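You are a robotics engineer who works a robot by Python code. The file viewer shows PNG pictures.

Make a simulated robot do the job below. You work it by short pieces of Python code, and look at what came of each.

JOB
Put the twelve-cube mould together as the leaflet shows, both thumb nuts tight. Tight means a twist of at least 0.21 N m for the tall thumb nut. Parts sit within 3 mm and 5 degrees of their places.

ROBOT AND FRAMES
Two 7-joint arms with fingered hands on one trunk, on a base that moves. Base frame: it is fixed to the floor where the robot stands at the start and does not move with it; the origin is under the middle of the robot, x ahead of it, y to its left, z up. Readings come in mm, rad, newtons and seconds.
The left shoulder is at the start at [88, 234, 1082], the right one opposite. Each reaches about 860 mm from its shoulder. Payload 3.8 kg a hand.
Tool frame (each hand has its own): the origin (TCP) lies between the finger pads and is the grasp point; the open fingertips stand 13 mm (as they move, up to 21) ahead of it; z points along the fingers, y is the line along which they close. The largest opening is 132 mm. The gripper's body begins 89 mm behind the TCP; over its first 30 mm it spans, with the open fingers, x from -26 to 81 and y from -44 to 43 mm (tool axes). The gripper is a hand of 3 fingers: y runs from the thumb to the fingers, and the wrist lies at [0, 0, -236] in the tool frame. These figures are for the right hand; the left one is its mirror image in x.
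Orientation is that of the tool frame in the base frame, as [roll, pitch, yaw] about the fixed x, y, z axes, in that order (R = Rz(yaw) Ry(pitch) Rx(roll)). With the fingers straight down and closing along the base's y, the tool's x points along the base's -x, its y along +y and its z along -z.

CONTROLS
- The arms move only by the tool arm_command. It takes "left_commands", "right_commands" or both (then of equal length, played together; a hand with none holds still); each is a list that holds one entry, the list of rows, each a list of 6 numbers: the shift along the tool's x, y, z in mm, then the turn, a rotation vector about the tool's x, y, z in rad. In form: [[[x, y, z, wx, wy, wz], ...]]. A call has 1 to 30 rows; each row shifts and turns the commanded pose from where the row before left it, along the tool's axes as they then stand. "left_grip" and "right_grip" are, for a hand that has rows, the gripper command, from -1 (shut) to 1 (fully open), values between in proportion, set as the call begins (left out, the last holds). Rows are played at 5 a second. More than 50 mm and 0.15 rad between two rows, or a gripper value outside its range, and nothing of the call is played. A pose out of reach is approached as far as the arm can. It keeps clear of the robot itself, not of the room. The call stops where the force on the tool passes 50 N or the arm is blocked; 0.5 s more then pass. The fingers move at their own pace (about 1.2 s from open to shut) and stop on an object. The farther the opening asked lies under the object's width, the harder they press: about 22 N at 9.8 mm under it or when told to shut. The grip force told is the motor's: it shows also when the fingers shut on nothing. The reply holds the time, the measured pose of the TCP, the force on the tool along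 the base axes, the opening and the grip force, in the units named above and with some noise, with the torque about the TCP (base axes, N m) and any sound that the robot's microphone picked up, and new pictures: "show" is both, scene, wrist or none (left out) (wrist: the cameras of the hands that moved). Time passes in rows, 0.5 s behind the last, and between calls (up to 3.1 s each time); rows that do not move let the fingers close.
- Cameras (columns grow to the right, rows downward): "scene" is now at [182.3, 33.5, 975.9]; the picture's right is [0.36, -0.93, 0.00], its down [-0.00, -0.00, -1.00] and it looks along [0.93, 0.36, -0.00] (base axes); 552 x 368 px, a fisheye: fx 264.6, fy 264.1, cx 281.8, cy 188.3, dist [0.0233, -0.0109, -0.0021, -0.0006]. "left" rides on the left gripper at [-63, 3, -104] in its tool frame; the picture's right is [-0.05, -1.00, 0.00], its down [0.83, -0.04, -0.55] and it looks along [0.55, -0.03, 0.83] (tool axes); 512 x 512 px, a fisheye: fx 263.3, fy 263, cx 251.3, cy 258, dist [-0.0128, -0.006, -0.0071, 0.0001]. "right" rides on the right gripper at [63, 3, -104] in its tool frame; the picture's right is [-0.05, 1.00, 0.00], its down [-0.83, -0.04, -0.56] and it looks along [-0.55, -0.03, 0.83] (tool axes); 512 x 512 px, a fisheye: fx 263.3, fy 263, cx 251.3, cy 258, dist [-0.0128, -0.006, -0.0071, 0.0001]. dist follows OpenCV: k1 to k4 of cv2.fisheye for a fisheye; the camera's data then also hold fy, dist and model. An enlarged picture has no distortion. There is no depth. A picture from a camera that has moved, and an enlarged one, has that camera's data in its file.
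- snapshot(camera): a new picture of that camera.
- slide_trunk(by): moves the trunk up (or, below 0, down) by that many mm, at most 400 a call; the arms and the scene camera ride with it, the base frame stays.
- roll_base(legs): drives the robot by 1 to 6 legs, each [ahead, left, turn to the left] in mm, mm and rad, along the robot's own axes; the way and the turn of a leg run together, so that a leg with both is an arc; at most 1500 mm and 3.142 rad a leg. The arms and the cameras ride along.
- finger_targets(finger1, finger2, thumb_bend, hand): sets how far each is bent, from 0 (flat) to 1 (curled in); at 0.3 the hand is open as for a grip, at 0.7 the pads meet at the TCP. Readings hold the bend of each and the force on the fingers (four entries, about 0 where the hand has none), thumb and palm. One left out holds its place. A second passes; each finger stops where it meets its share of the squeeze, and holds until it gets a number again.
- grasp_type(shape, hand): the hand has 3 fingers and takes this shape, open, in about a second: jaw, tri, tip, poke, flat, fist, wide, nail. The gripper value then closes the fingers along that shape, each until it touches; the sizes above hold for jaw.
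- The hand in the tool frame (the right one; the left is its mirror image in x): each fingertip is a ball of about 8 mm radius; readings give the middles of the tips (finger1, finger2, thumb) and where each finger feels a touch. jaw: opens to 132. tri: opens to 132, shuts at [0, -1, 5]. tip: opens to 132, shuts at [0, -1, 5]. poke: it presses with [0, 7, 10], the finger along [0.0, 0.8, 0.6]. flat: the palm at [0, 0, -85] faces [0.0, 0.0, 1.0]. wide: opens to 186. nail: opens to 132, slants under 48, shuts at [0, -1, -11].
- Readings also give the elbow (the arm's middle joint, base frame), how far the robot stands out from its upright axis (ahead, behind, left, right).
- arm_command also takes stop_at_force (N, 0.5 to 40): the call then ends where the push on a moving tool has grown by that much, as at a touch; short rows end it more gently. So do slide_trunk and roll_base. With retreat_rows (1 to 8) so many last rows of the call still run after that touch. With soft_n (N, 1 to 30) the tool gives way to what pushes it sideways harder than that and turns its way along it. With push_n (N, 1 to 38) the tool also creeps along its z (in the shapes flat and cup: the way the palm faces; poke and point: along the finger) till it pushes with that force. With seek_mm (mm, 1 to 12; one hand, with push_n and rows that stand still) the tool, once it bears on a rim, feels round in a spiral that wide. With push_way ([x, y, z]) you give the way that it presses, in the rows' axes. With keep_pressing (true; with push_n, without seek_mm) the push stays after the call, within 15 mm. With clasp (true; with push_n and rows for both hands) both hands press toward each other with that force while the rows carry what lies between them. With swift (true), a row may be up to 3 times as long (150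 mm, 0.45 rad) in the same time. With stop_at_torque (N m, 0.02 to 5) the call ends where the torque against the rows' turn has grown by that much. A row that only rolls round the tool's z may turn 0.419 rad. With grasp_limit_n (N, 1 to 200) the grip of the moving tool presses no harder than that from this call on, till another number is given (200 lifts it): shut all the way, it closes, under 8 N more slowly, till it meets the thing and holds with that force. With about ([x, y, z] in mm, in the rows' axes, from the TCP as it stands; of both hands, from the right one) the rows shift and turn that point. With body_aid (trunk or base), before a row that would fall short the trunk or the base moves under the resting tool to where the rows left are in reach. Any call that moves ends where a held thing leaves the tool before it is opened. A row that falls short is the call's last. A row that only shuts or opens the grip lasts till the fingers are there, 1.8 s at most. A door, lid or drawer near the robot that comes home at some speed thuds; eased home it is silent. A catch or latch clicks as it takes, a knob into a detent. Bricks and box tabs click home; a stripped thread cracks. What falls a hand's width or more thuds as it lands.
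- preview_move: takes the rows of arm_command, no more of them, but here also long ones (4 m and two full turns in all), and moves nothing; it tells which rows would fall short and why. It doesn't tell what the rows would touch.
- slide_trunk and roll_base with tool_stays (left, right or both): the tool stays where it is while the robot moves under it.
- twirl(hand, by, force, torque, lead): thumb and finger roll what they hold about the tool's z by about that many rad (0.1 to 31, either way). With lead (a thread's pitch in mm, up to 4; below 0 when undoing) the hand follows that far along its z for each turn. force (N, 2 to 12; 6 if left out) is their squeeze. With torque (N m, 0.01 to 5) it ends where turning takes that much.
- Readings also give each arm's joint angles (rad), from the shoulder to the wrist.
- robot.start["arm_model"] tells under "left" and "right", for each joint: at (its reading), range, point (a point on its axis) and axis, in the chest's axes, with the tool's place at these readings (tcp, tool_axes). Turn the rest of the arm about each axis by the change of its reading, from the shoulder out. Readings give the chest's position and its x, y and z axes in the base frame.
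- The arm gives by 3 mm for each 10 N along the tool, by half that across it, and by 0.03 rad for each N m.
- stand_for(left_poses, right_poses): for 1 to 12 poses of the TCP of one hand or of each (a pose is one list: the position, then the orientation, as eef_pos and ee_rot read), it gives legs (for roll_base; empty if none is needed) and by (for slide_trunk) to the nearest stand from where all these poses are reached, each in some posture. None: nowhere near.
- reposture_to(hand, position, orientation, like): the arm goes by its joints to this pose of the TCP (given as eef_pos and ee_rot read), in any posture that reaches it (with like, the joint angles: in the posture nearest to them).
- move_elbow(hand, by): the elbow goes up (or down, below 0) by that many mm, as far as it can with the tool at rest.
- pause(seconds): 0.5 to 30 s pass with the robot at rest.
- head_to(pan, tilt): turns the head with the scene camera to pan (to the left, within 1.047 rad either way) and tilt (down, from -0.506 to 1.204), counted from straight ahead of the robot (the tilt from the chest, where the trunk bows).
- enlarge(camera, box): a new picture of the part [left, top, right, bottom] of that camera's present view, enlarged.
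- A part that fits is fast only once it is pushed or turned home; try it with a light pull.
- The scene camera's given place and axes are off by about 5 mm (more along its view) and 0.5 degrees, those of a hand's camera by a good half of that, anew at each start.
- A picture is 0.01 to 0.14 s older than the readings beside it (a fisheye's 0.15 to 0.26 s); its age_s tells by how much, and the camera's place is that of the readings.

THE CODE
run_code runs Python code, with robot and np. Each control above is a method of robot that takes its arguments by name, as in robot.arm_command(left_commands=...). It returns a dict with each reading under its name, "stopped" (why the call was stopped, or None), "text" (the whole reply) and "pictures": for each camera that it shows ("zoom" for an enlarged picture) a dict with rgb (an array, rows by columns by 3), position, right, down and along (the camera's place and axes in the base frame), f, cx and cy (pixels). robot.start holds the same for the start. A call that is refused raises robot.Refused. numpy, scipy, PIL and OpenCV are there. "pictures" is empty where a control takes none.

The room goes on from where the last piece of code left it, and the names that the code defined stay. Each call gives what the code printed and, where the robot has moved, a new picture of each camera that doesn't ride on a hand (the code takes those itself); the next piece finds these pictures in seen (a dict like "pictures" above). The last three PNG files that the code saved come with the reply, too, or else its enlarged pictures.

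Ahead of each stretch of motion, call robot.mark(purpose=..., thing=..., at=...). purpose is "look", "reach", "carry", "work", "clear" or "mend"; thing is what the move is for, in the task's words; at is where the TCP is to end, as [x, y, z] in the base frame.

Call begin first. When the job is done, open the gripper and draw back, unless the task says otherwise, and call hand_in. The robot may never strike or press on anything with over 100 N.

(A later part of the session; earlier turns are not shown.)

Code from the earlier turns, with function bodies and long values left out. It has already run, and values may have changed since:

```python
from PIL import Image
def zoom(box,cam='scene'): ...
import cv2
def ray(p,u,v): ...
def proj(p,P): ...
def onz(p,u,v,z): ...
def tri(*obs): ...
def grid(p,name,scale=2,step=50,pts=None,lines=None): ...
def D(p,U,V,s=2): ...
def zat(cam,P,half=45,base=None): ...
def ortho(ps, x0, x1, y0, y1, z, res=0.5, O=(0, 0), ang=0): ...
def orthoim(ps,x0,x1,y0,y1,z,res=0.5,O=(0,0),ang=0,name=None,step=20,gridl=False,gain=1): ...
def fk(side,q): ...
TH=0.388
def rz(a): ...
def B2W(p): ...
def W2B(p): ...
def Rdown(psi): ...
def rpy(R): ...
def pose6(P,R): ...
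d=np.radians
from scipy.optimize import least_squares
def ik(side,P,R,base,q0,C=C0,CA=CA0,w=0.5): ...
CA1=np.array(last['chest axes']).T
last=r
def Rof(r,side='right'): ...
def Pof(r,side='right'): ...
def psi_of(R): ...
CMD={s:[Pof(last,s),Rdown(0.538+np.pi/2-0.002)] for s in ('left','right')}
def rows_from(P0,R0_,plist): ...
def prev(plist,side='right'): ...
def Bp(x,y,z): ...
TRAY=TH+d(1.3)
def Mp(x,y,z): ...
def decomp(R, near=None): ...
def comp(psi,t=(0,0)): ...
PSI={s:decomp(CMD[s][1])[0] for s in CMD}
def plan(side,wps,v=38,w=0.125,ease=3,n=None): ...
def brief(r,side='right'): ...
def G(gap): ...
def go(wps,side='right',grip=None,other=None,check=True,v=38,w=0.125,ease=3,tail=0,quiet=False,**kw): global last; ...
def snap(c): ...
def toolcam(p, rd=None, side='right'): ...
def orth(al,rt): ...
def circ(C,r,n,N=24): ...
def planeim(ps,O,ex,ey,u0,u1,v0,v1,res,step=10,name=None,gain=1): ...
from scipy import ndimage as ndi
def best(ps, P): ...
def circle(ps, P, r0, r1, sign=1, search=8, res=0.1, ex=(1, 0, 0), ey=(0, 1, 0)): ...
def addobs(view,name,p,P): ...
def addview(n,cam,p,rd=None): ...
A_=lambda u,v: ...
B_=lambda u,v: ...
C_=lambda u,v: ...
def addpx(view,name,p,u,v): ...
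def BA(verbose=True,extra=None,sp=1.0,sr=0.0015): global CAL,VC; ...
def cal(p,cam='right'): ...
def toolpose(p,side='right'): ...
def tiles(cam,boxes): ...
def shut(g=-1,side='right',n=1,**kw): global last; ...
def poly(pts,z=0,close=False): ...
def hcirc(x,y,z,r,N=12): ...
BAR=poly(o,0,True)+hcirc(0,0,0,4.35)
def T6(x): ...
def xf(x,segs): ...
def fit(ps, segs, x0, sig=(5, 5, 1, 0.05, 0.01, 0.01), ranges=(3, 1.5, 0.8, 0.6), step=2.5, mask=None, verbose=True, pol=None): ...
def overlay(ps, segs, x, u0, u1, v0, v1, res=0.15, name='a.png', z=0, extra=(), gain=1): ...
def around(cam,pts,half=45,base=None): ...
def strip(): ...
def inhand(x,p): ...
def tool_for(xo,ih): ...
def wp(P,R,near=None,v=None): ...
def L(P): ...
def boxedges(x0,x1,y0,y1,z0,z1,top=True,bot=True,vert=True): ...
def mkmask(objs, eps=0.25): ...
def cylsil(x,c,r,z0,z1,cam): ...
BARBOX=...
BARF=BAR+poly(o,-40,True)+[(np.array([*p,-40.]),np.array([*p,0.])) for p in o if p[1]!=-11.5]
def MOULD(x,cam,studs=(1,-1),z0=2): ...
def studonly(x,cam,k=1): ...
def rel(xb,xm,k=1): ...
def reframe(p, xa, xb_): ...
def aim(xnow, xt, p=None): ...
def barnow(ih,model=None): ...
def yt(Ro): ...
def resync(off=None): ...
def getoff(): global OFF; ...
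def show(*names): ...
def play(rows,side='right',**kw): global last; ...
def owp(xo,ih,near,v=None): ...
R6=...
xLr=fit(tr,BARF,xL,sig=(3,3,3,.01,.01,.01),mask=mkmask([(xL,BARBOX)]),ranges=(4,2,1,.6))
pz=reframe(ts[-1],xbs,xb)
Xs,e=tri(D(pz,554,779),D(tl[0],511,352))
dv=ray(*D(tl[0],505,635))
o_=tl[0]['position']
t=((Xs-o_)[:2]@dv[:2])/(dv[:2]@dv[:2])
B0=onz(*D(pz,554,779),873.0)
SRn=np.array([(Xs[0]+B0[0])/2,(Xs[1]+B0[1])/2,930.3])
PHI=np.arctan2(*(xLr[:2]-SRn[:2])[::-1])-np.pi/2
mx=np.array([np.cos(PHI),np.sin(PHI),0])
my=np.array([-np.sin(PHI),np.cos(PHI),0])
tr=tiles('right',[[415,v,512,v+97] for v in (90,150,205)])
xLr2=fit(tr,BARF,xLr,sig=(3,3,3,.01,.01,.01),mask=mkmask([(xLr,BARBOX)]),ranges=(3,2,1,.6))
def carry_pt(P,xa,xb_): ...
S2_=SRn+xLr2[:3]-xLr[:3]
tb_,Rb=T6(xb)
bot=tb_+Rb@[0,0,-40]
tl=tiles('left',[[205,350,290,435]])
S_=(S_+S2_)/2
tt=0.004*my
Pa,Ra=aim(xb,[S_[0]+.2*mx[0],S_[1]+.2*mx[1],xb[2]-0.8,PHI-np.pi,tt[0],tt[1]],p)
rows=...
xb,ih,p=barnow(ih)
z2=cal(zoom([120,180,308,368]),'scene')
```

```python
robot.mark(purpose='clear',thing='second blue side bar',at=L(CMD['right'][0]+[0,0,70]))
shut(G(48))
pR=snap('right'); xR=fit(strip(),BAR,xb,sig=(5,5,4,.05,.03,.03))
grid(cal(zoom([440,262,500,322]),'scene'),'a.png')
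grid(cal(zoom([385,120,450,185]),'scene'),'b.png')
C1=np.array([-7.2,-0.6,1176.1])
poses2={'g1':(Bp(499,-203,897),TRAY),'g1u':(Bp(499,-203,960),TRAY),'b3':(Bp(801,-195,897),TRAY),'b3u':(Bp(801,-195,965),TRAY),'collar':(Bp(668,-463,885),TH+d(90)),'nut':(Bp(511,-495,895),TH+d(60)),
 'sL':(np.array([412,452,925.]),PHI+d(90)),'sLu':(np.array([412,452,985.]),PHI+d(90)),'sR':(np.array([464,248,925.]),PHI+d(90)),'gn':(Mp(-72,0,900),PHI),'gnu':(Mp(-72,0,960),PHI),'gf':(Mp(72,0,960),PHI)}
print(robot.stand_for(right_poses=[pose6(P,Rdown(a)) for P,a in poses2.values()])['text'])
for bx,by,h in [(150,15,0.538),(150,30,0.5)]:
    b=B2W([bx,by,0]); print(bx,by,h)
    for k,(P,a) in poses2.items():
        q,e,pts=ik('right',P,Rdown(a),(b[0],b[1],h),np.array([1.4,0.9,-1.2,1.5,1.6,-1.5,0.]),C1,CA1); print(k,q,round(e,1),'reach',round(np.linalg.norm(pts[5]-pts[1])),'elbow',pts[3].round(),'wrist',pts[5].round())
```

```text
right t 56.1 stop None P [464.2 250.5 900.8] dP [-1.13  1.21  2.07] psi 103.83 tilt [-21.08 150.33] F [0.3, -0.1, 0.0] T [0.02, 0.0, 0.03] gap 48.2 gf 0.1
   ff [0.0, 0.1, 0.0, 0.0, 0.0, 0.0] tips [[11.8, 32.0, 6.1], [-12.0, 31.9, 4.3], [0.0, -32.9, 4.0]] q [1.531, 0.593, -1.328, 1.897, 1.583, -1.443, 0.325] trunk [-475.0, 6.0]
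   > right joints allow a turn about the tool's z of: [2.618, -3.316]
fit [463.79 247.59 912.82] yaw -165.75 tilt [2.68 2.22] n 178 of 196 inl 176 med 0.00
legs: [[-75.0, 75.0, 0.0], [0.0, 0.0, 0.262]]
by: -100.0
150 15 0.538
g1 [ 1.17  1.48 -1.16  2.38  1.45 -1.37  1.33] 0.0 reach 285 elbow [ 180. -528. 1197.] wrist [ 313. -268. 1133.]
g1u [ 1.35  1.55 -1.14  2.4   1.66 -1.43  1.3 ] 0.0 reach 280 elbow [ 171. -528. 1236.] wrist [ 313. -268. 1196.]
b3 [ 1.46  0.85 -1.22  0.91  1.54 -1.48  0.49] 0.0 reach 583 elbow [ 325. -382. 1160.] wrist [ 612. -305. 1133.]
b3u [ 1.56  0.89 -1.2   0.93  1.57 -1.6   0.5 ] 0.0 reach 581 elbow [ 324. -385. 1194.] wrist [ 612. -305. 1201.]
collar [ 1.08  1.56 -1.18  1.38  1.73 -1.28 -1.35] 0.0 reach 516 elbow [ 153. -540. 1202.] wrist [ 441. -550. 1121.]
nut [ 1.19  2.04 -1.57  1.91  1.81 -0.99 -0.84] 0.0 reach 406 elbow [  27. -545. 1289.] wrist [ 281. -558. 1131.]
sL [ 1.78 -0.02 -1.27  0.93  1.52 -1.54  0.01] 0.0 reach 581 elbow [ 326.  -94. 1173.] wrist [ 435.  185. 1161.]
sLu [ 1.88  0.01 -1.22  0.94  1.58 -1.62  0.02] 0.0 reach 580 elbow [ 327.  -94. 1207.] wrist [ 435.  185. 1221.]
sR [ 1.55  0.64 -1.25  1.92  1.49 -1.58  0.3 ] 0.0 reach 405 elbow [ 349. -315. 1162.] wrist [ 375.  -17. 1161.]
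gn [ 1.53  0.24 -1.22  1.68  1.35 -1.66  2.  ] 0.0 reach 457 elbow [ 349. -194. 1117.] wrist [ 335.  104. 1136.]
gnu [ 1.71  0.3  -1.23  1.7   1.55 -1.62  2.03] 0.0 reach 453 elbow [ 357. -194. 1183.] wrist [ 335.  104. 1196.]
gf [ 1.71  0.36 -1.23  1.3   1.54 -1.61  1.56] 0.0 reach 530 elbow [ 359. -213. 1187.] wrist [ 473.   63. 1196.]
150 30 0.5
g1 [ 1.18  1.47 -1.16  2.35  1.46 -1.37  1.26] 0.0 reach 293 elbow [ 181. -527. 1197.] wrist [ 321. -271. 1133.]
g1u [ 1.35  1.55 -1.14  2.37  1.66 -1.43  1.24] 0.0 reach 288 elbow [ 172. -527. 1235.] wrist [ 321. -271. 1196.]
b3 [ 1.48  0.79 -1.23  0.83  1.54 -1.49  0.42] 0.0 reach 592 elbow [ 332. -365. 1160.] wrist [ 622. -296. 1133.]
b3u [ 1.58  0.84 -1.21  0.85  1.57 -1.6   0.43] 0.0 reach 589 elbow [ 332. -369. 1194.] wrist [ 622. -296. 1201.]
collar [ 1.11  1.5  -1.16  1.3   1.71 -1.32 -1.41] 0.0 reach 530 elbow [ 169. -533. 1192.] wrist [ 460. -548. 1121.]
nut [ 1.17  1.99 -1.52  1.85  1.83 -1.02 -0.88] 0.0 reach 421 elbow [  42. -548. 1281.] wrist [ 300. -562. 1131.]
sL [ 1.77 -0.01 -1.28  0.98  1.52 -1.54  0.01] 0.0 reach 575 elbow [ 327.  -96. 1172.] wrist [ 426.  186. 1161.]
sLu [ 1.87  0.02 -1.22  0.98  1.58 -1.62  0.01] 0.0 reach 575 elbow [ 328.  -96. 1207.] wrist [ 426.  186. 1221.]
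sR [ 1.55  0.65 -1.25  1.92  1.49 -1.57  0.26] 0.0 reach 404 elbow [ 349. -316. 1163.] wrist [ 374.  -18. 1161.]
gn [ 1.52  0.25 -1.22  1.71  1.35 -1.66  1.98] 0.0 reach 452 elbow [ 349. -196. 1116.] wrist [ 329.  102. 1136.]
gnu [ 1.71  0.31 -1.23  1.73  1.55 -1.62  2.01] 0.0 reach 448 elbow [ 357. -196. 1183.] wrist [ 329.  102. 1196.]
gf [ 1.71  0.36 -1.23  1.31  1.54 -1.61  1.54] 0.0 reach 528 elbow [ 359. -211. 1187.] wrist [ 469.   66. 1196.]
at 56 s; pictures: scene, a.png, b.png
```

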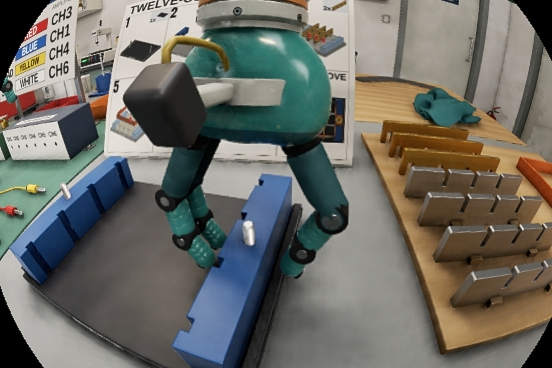

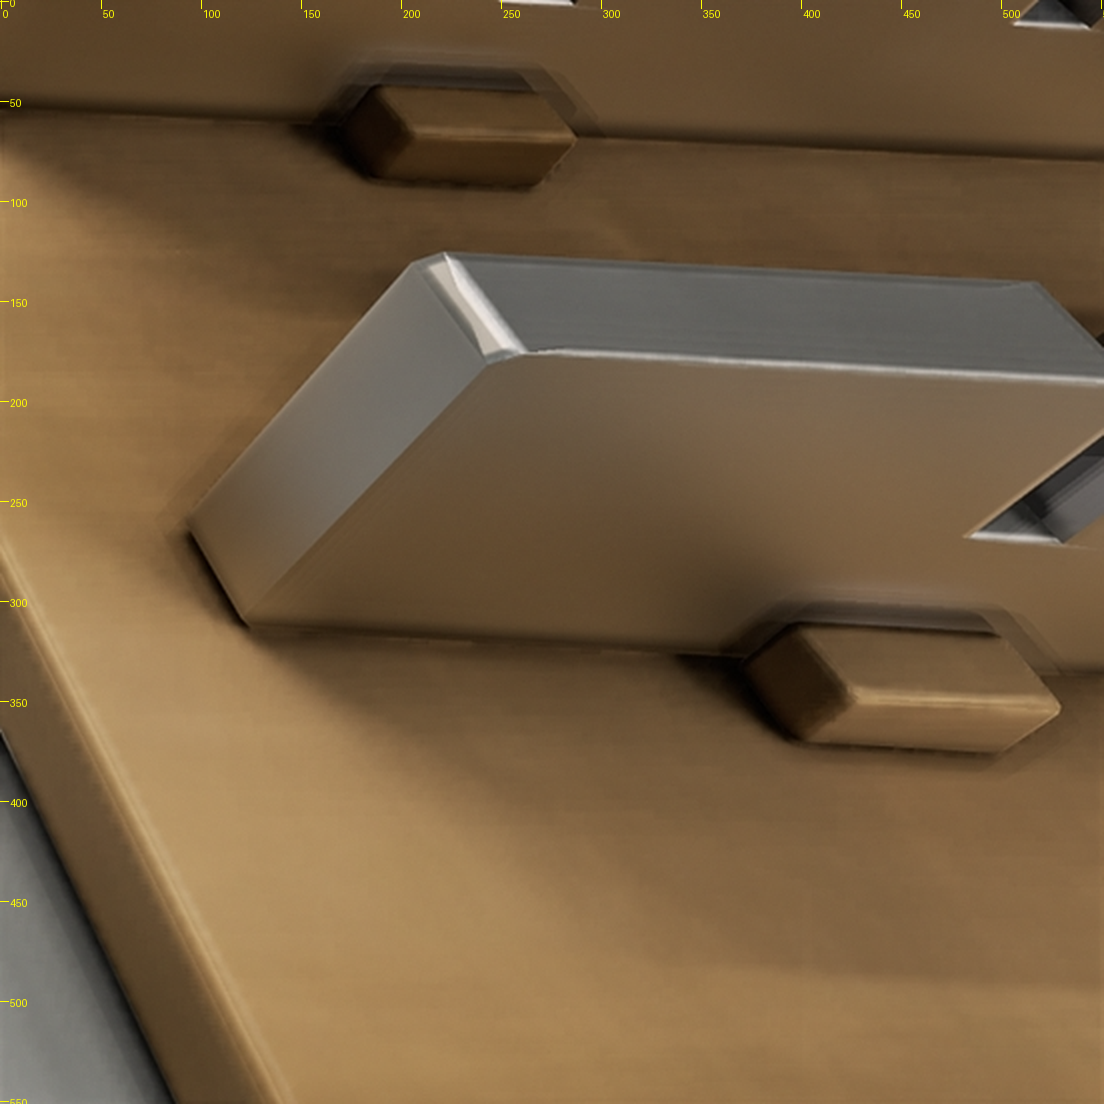

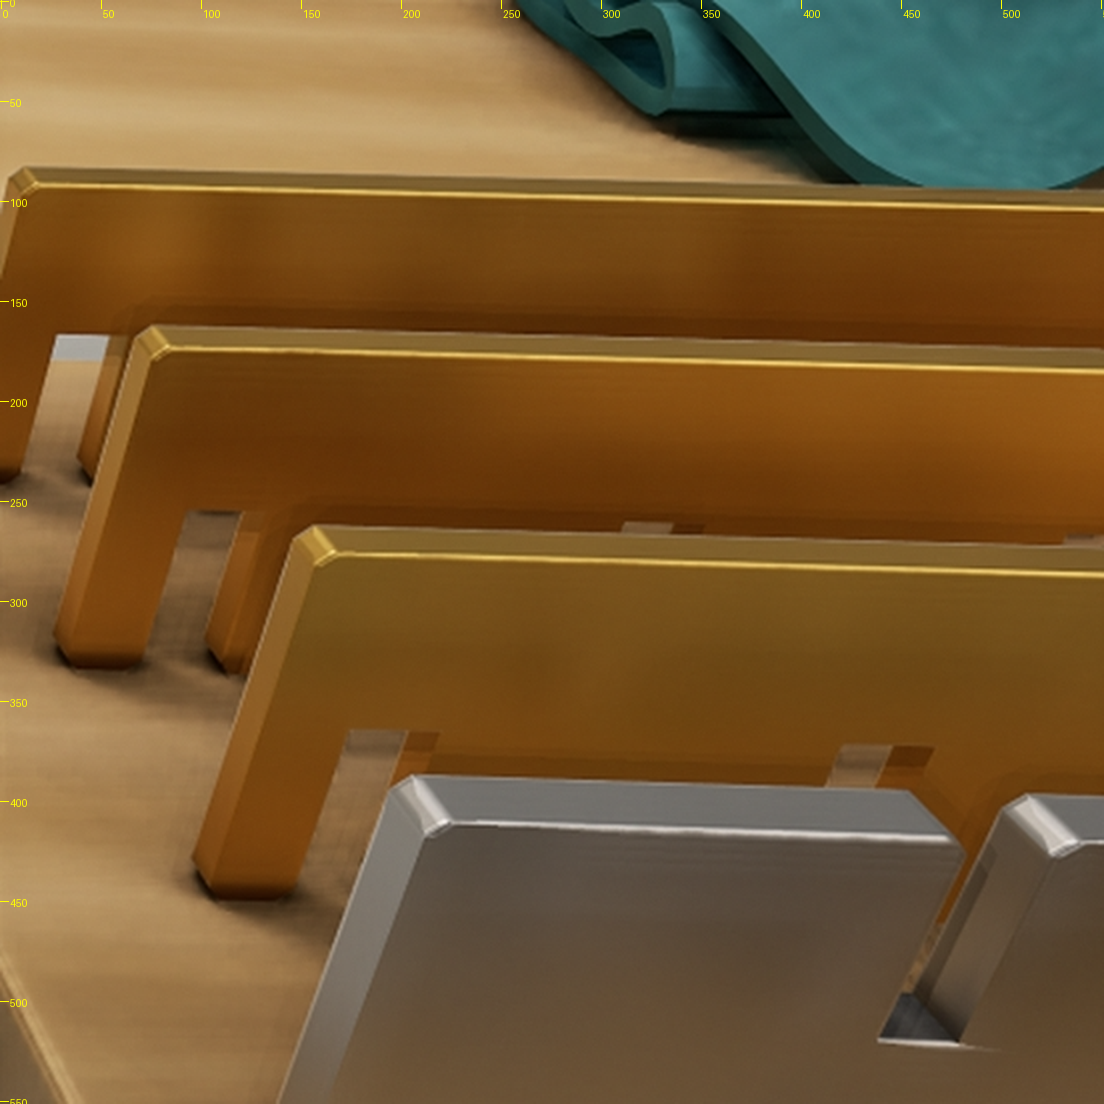

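```python
GP=[Bp(499+50*i,-203+1.4*i,910) for i in range(4)]
sh=rz(0.538)@np.array([-45,32,0.])
robot.mark(purpose='reach',thing='first grey plate',at=L(GP[0]-[0,0,10]))
P0=CMD['right'][0]; ps=PSI['right']
r=go([(P0+[3,0,42],ps,None,25),(Bp(545,-60,972),ps-d(35),(0,0)),(GP[0]-sh+[0,0,38],TRAY+d(.6),(0,0))],v=38,ease=2.5)
assert r and r['stopped'] is None
b0=np.array(last['robot x, y, heading'])
r=robot.roll_base(legs=[[-45,32,0]]); last=r; b1=np.array(r['robot x, y, heading']); print(b0,b1,r['stopped'])
def ride(b0,b1):
    Rr=rz(b1[2]-b0[2])
    for s in CMD:
        CMD[s]=[np.array([b1[0],b1[1],0])+Rr@(CMD[s][0]-[b0[0],b0[1],0]),Rr@CMD[s][1]]; PSI[s]+=b1[2]-b0[2]
ride(b0,b1); brief(r)
R7=snap('right'); grid(R7,'a.png'); grid(snap('left'),'b.png')
```

```text
rows 17
right t 59.9 stop None P [594.   -1.9 947.5] dP [ 0.25  1.64 -0.5 ] psi 24.08 tilt [0.36 4.1 ] F [0.4, -0.7, -0.1] T [0.01, 0.0, -0.01] gap 48.2 gf 0.1
   ff [0.0, 0.0, 0.1, 0.0, 0.0, 0.0] tips [[11.8, 32.0, 6.1], [-12.0, 31.9, 4.3], [0.0, -32.9, 4.0]] q [1.356, 1.553, -1.227, 2.384, 1.62, -1.379, 1.26] trunk [-475.0, 6.0]
   > right joints allow a turn about the tool's z of: [1.745, -4.189]
[187.    68.4    0.54] [132.    76.9    0.54] None
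right t 61.2 stop None P [537.    1.8 949.3] dP [-1.82 -3.57  1.3 ] psi 24.13 tilt [1.58 1.36] F [0.4, -0.2, 0.1] T [0.03, -0.02, -0.01] gap 48.2 gf 0.0
   ff [0.0, 0.0, 0.0, 0.0, 0.0, 0.0] tips [[11.8, 32.0, 6.1], [-12.0, 31.9, 4.3], [0.0, -32.9, 4.0]] q [1.356, 1.555, -1.225, 2.384, 1.62, -1.381, 1.258] trunk [-476.0, 6.0]
at 61 s; pictures: scene, a.png, b.png
```

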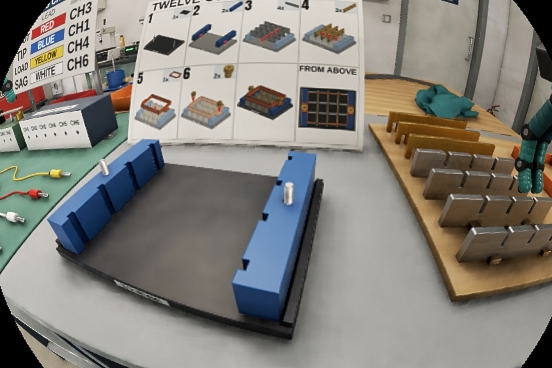

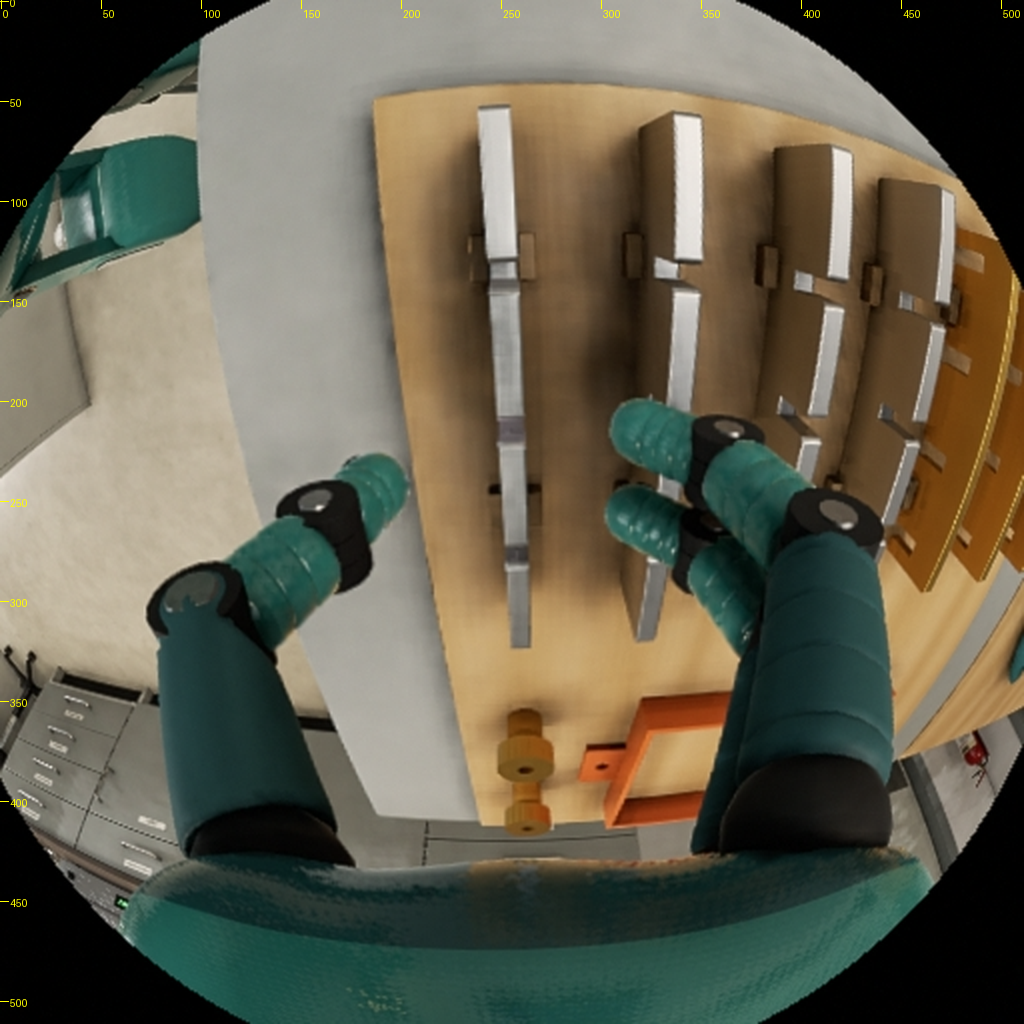

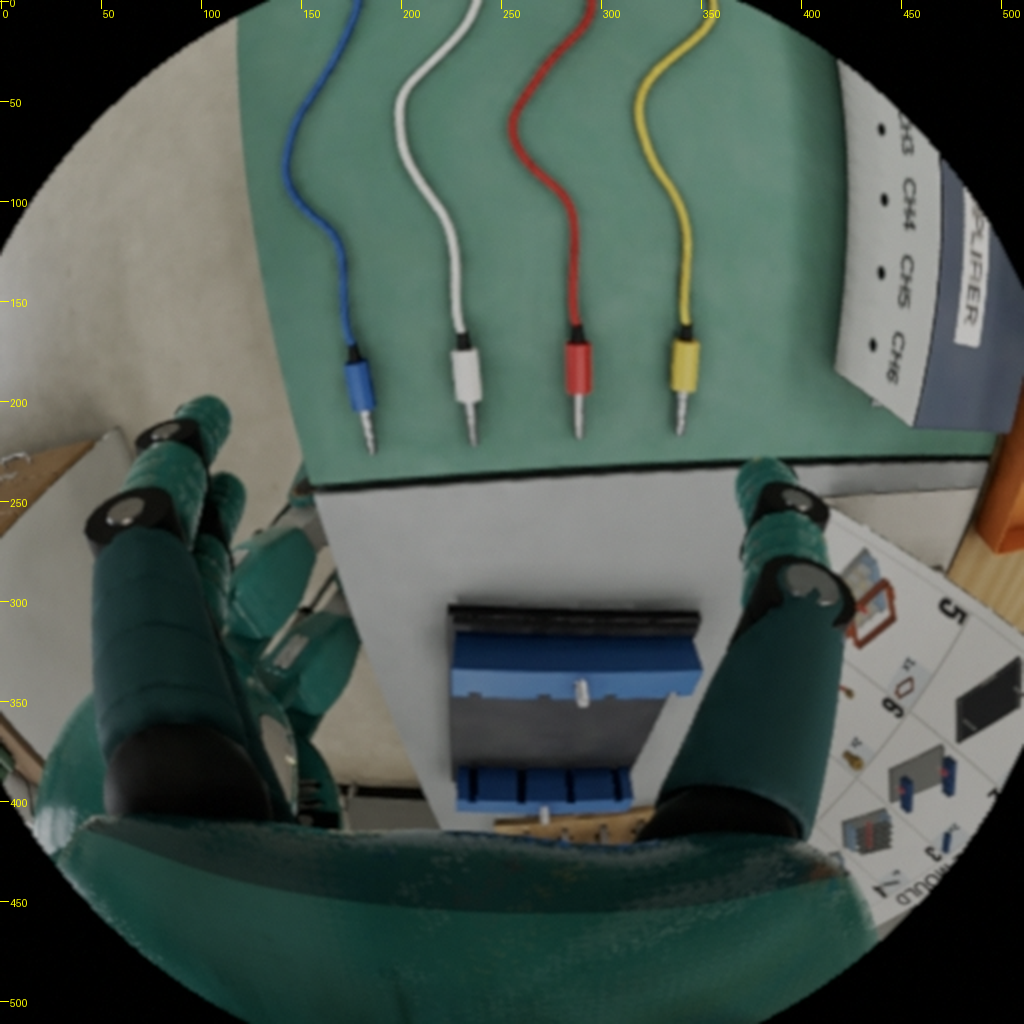

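```python
P,R=toolpose(R7); print(P,Pof(last)); CMD['right'][0]=(P+Pof(last))/2-[0.3,0.8,0]
def gprofile(Lh=94,sw=3.4,c=1.5,depth=20):
    pts=[(-Lh,-40+c),(-Lh,-c),(-Lh+c,0)]
    for s in (-46,0,46): pts+=[(s-sw-c,0),(s-sw,-c),(s-sw,-depth),(s+sw,-depth),(s+sw,-c),(s+sw+c,0)]
    return pts+[(Lh-c,0),(Lh,-c),(Lh,-40+c),(Lh-c,-40),(-Lh+c,-40)]
def extr(pts,h,cross=None):
    s=poly([(x,h,z) for x,z in pts],0,True)+poly([(x,-h,z) for x,z in pts],0,True)
    return s+[(np.array([x,-h+.7,z]),np.array([x,h-.7,z])) for x,z in pts if cross is None or cross(x,z)]
def gbox(Lh=94): return [[-Lh,Lh,-4,4,-38.5,-20]]+[[a_,b_,-4,4,-21,-1.5] for a_,b_ in ((-Lh,-49.4),(-42.6,-3.4),(3.4,42.6),(49.4,Lh))]+[[a_+1.5,b_-1.5,-4,4,-21,0] for a_,b_ in ((-Lh,-49.4),(-42.6,-3.4),(3.4,42.6),(49.4,Lh))]+[[-Lh+1.5,Lh-1.5,-4,4,-40,-20]]
GREY=extr(gprofile(),4); GBOX=gbox()
def strip2(): return tiles('right',[[205,10,295,100],[208,80,298,170],[210,150,300,240],[212,220,302,310],[215,290,305,380]])
tg=strip2(); x0=list(GP[0])+[TRAY+d(90.6),0,0]
xg=fit(tg,GREY,x0,sig=(5,5,2,.03,.005,.005),ranges=(3,2,1,.6),step=1.5,mask=mkmask([(x0,GBOX)]))
im1=overlay(tg,GREY,xg,-100,0,-10,10,res=.07,name=''); im2=overlay(tg,GREY,xg,0,100,-10,10,res=.07,name='')
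t,R=T6(xg); im3=planeim(tg,t,R[:,0],-R[:,1],-100,0,-10,10,.07,name='',step=5); im4=planeim(tg,t,R[:,0],-R[:,1],0,100,-10,10,.07,name='',step=5)
Image.fromarray(np.vstack([np.array(i) for i in (im1,im3,im2,im4)])).save('a.png')
t2=tiles('right',[[350,v,450,v+100] for v in (60,130)]+[[300,v,390,v+90] for v in (45,120,260)])
x0=list(GP[1])+[TRAY+d(90.6),0,0]
xg2=fit(t2,GREY,x0,sig=(5,5,2,.03,.005,.005),ranges=(3,2,1,.6),step=1.5,mask=mkmask([(x0,GBOX)]))
grid(t2[2],'b.png',lines=xf(xg2,GREY))
```

```text
[536.24   2.01 950.72] [537.    1.8 949.3]
fit [537.47  -0.23 913.03] yaw 114.18 tilt [-13.54  27.89] n 537 of 852 inl 425 med 0.04
fit [583.09  20.34 913.07] yaw 114.16 tilt [  5.66 -17.76] n 497 of 852 inl 360 med 0.08
at 61 s; pictures: a.png, b.png
```

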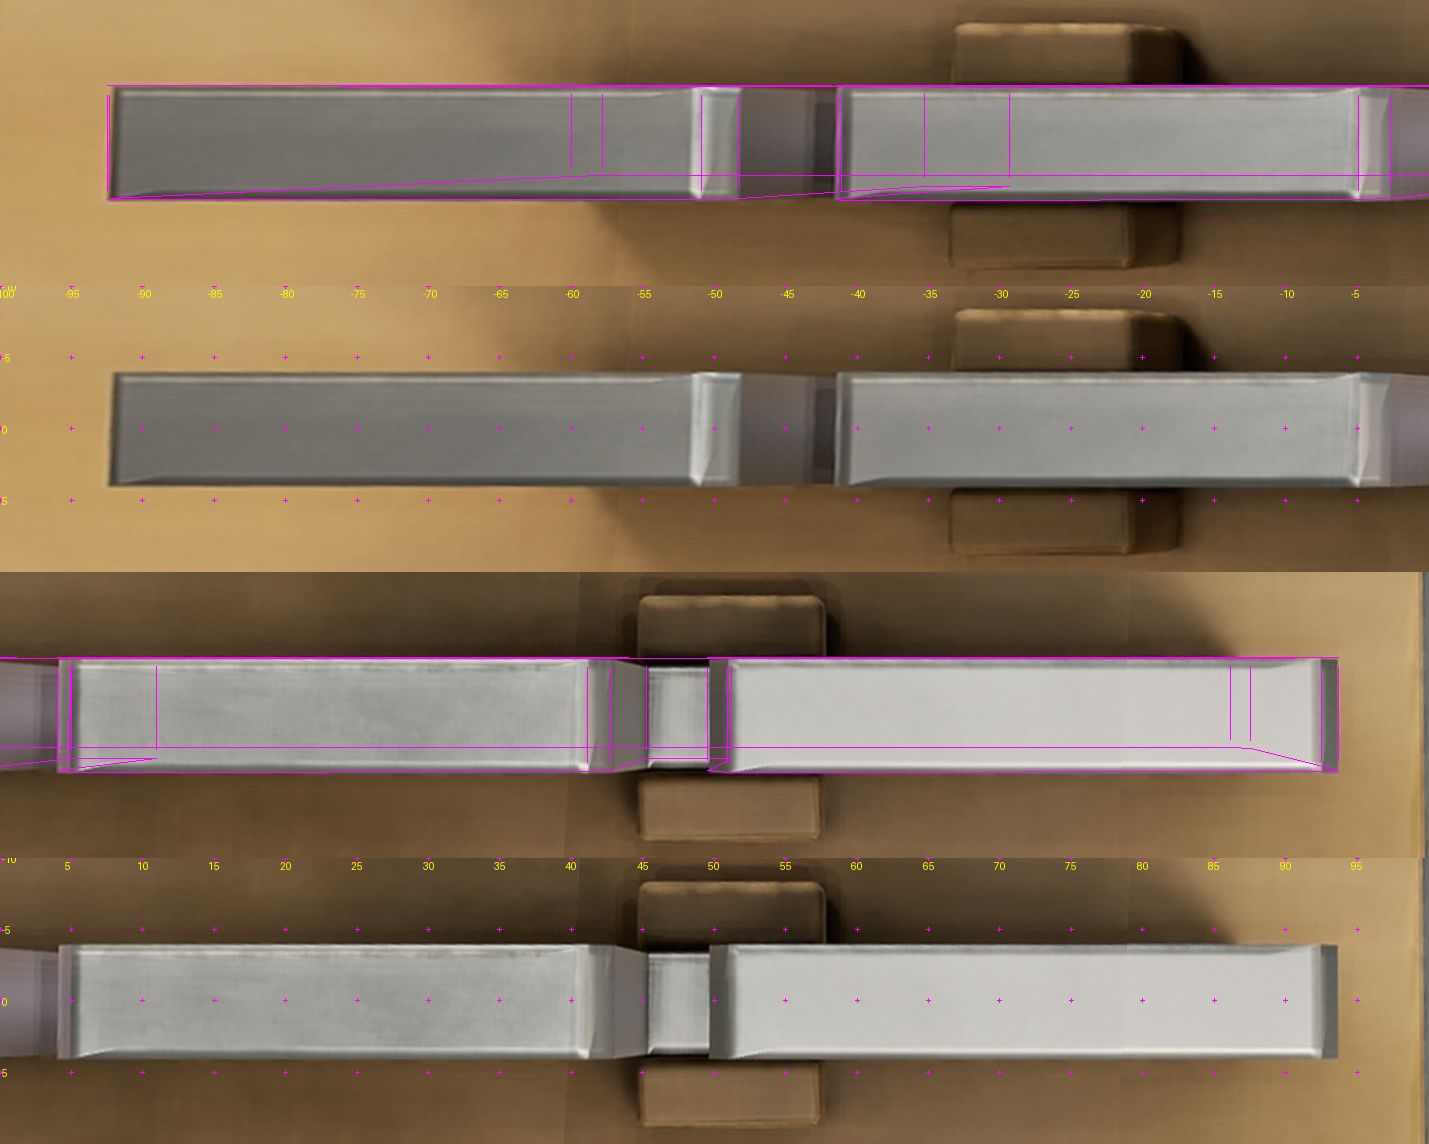

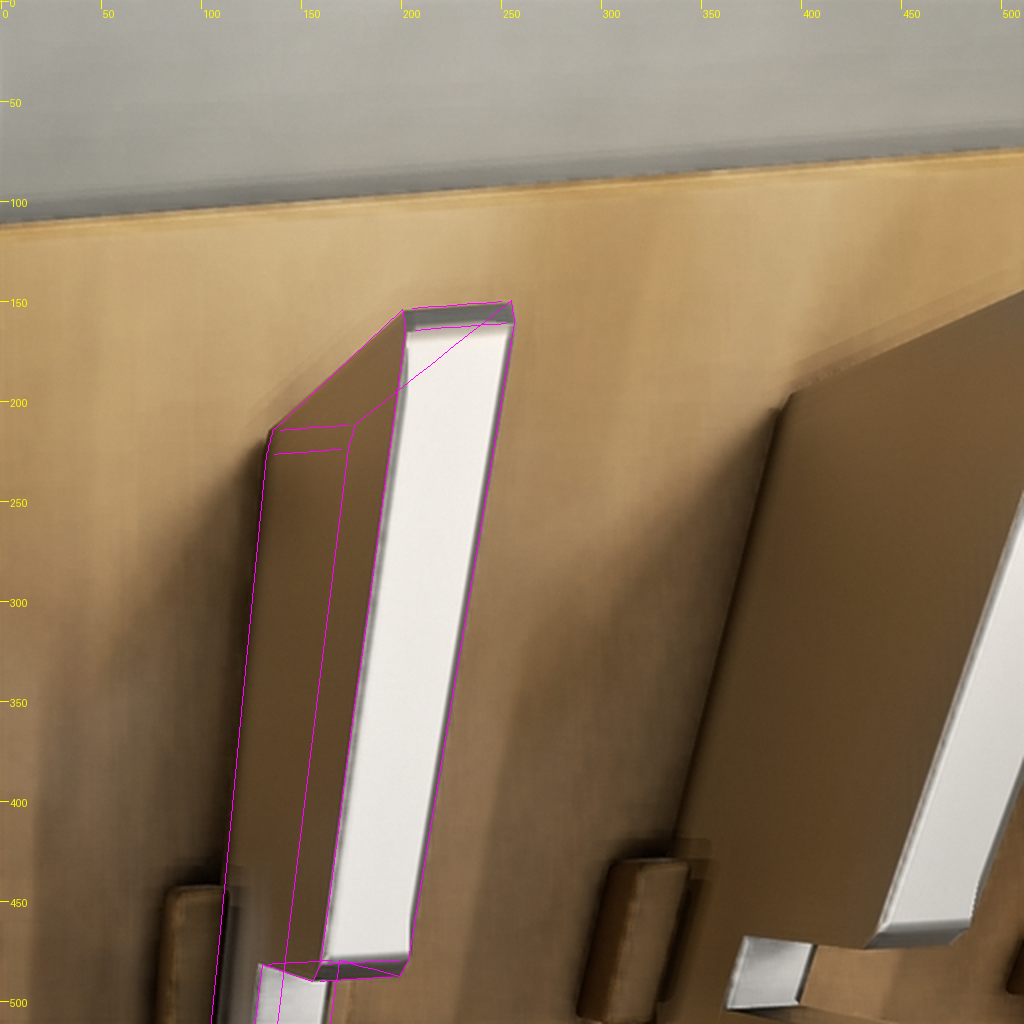

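```python
def fitm(groups,x0,sig=(5,5,3,.03,.02,.02),ranges=(2.5,1.2,.6,.5),step=2.0,verbose=True,tag=''):
    # groups: (tiles, segs, mask or None)
    x0=np.array(list(x0)+[0]*(6-len(x0)),float); x=x0.copy(); sig=np.array(sig,float); GS=[]
    for grp,segs,mask in groups:
        S=[];Tn=[]
        for a,b in segs:
            Ln=np.linalg.norm(b-a); n=max(1,int(round(Ln/(step if Ln>12 else 1.2))))
            for t in (np.arange(n)+.5)/n: S.append(a+(b-a)*t); Tn.append((b-a)/Ln)
        GS.append((grp,np.array(S),np.array(Tn),mask))
    vis={}
    for it,rg in enumerate(ranges):
        t,R=T6(x); obs=[]
        for gi,(grp,S,Tn,mask) in enumerate(GS):
            W=S@R.T+t; TW=Tn@R.T
            if it==0:
                vis[gi]=[(i,best(grp,W[i])) for i in range(len(S)) if (mask is None or mask(W[i],grp[0]))]
            ss=np.arange(-rg-.3,rg+.31,0.05); s2=ss[6:-6]; wg=np.exp(-(s2/rg)**2/1.5)
            for i,p in vis[gi]:
                if p is None: continue
                v=W[i]-p['position']; v/=np.linalg.norm(v); n=np.cross(v,TW[i]); nn=np.linalg.norm(n)
                if nn<0.15: continue
                n/=nn; Q=W[i]+ss[None,:,None]*n+np.array([-.5,-.25,0,.25,.5])[:,None,None]*TW[i]
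                uv=proj(p,Q).astype(np.float32); pr=cv2.remap(p['rgb'],uv[...,0],uv[...,1],cv2.INTER_LINEAR,borderMode=cv2.BORDER_REPLICATE).astype(float).mean(0)
                g=np.linalg.norm(ndi.gaussian_filter1d(pr,2.5,axis=0,order=1),axis=1)[6:-6]; j=np.argmax(g*wg)
                while 0<j<len(g)-1 and max(g[j-1],g[j+1])>g[j]: j+=1 if g[j+1]>g[j-1] else -1
                if 0<j<len(g)-1 and g[j]>0.6:
                    E=W[i]+s2[j]*n; m=np.cross(E-p['position'],TW[i]); m/=np.linalg.norm(m)
                    obs.append((S[i],m,m@p['position'],min(1,g[j]/2.5),gi))
        SS=np.array([o[0] for o in obs]); Mn=np.array([o[1] for o in obs]); dd=np.array([o[2] for o in obs]); ww=np.array([o[3] for o in obs]); gi_=np.array([o[4] for o in obs])
        def res(y):
            t,R=T6(x0+y*sig); return ((SS@R.T+t)*Mn).sum(1)-dd
        c=max(.15,rg*.2)
        s=least_squares(lambda y:np.r_[np.sqrt(ww)*np.sign(res(y))*np.sqrt(np.log1p((res(y)/c)**2))*c/.3,y],(x-x0)/sig); x=x0+s.x*sig; e=res(s.x)
    if verbose: print(tag,'fit',x[:3],'yaw %.2f'%np.degrees(x[3]),'tilt',x[4:]*1000,'inl',[(int((abs(e[gi_==k])<.2).sum()),len(vis[k])) for k in range(len(GS))])
    return x
def gtop():
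    s=[]
    for a_,b_ in ((-92.5,-50.9),(-41.1,-4.9),(4.9,41.1),(50.9,92.5)):
        s+=poly([(a_+1,3.97),(b_-1,3.97)],-.25)+poly([(a_+1,-3.97),(b_-1,-3.97)],-.25)
    return s
def gcross(sg):
    # cross edges as the hand camera (at +63*sg) sees them
    return [(np.array([x*sg,-3,z]),np.array([x*sg,3,z])) for x,z in ((93.95,-1.6),(49.45,-1.5),(-92.55,-.1),(-41.1,-.05),(4.9,-.05))]
GTOP=gtop()+gcross(1)
x0=list(xg[:4])+[0,0]
xg=fitm([(tg,GTOP,None)],x0,sig=(5,5,3,.03,.004,.004)); print(inhand(xg,R7)[0])
def reach(Pt,Rt,p):
    P,R=toolpose(p); return CMD['right'][0]+(Pt-P),Rt@R.T@CMD['right'][1]
Pa,Ra=reach(xg[:3]-[0,0,8],Rdown(xg[3]-d(90)),R7); print(Pa)
r=go([wp(Pa+[0,0,22],Ra,v=16),wp(Pa,Ra,v=14)],grip=G(26),ease=1.5)
assert r and r['stopped'] is None and abs(r['right_ft_force'][2])<3
shut()
def held(ih,model,sig=(3,3,3,.03,.02,.02),tl=None):
    p=snap('right'); P,R=toolpose(p); x0=list(P+R@ih[0])+list(yt(R@ih[1]))
    x=fitm([(tl or strip3(),model,None)],x0,sig=sig); ih=inhand(x,p); print('   in hand',ih[0],'yaw/pitch mrad',ih[1][1,0]*1000,ih[1][2,0]*1000); return x,ih,p
def strip3(): return tiles('right',[[195,0,295,100],[200,80,300,180],[205,160,305,260],[212,240,302,330],[215,305,305,395]])
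ihG=(np.array([0,0,-8.]),np.diag([1,-1,-1.]))
xg,ih,p=held(ihG,GTOP,sig=(3,3,3,.03,.005,.005)); grid(p,'a.png')
```

```text
fit [537.34  -0.06 912.4 ] yaw 114.24 tilt [-3.78 -1.71] inl [(129, 173)]
[-2.39  0.22 38.31]
[537.42  -0.96 903.69]
rows 5
right t 62.7 stop None P [537.5  -1.  902.5] dP [ 0.08 -0.04 -1.19] psi 24.13 tilt [0.77 3.18] F [-0.1, 0.2, 0.3] T [0.02, -0.06, -0.02] gap 24.7 gf 0.0
   ff [0.0, 0.0, 0.0, 0.0, 0.0, 0.0] tips [[11.8, 17.8, 5.1], [-12.2, 19.1, 3.6], [0.1, -18.7, 3.4]] q [1.257, 1.508, -1.279, 2.367, 1.48, -1.312, 1.278] trunk [-476.0, 6.0]
   > right joints allow a turn about the tool's z of: [1.745, -4.189]
right t 64.4 stop None P [538.8   0.4 901.2] dP [ 1.38  1.36 -2.49] psi 24.13 tilt [1.58 1.36] F [3.0, 0.5, -0.4] T [0.07, -0.06, 0.02] gap 4.1 gf 22.1
   ff [8.2, 8.0, 0.1, 0.0, 27.2, 0.0] tips [[12.1, 6.7, 2.9], [-11.8, 7.3, 4.5], [-0.1, -4.8, 1.3]] q [1.255, 1.508, -1.279, 2.365, 1.475, -1.311, 1.276] trunk [-476.0, 6.0]
   > right_touch: [[11.1, 1.3, 3.9], [-10.9, 1.7, 4.7], [0.7, -6.5, 1.0]]
   > right joints allow a turn about the tool's z of: [1.745, -4.189]
 fit [540.26   0.86 911.51] yaw 114.90 tilt [0.43 1.09] inl [(75, 173)]
   in hand [  0.59   0.87 -10.05] yaw/pitch mrad -11.475500877640465 1.5902839870709593
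at 64 s; pictures: scene, a.png
```

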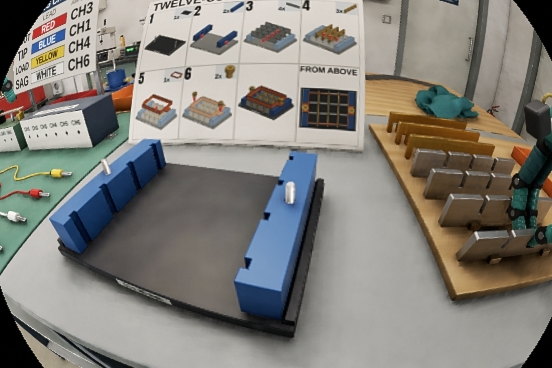

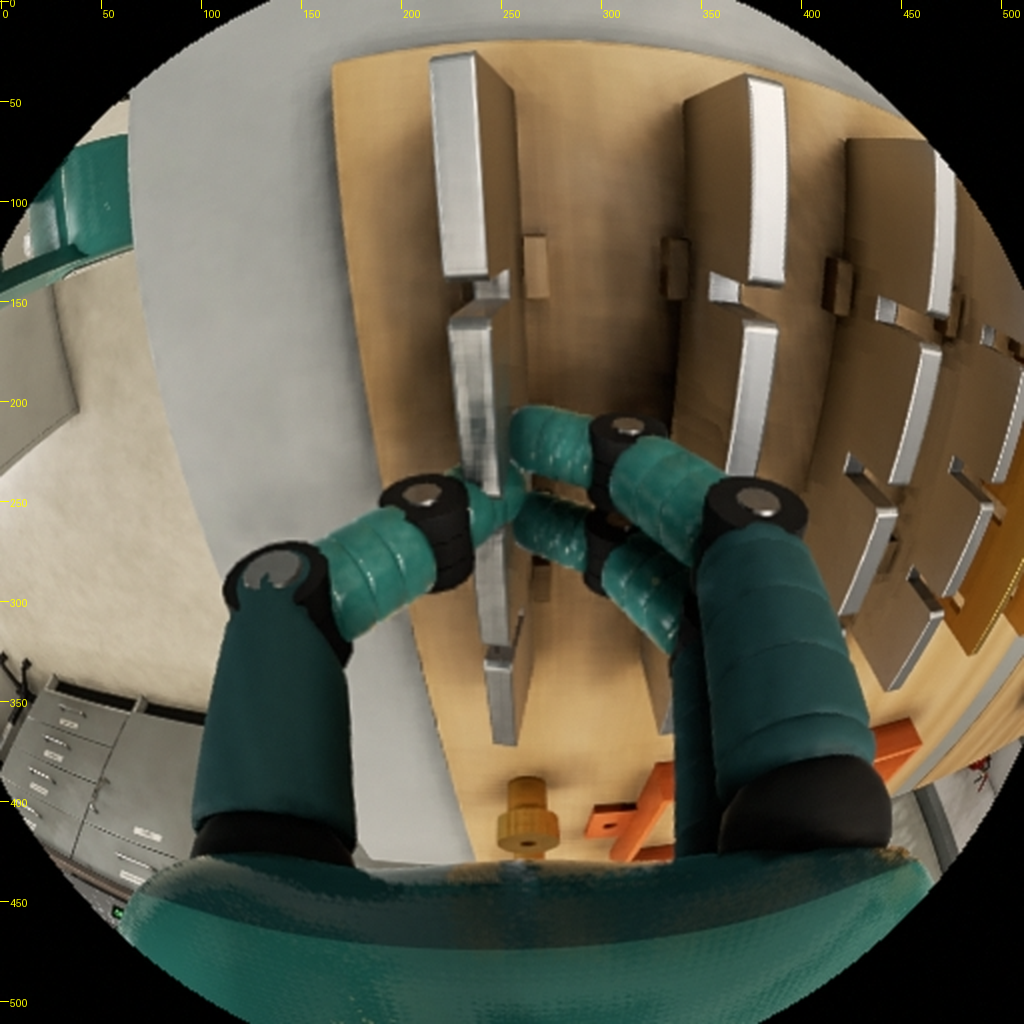

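```python
def mkmask(objs,eps=0.03):
    Bx=[(T6(x),np.array(b,float)) for x,b in objs]
    def m(W,p):
        for (t,R),b in Bx:
            o=R.T@(W-t); dv=R.T@(p['position']-W); dv=np.where(abs(dv)<1e-9,1e-9,dv)
            t0=(b[:,0::2]+eps-o)/dv; t1=(b[:,1::2]-eps-o)/dv
            lo=np.minimum(t0,t1).max(1); hi=np.maximum(t0,t1).min(1)
            if np.any((hi>np.maximum(lo,0))&(lo<1)): return False
        return True
    return m
tg=strip3(); P,R=toolpose(p); ax=R[:,0]
x0=list(P+R@[0,-5,-10])+[xg[3]-d(.7)]+list(ax[:2]*-0.2)
xt=fitm([(tg,GREY,mkmask([(x0,GBOX)]))],x0,sig=(5,5,3,.03,.1,.1),ranges=(4,3,2,1,.6)); print(inhand(xt,p))
grid(tg[1],'a.png',lines=xf(xt,GREY))
grid(cal(zoom([440,170,552,282]),'scene'),'b.png')
planeim([reframe(cal(p),list(P)+[0,0,0],[0,0,0,0,0,0])],R@[21,0,0],R[:,1],R[:,2],-70,70,-70,20,0.14,name='c.png')
```

```text
fit [534.32  -3.47 909.64] yaw 114.27 tilt [  78.36 -175.33] inl [(384, 503)]
(array([-0.92, -6.32, -8.19]), array([[ 1.  , -0.  ,  0.  ],
       [-0.  , -0.98, -0.19],
       [ 0.  ,  0.19, -0.98]]))
at 64 s; pictures: a.png, b.png, c.png
```

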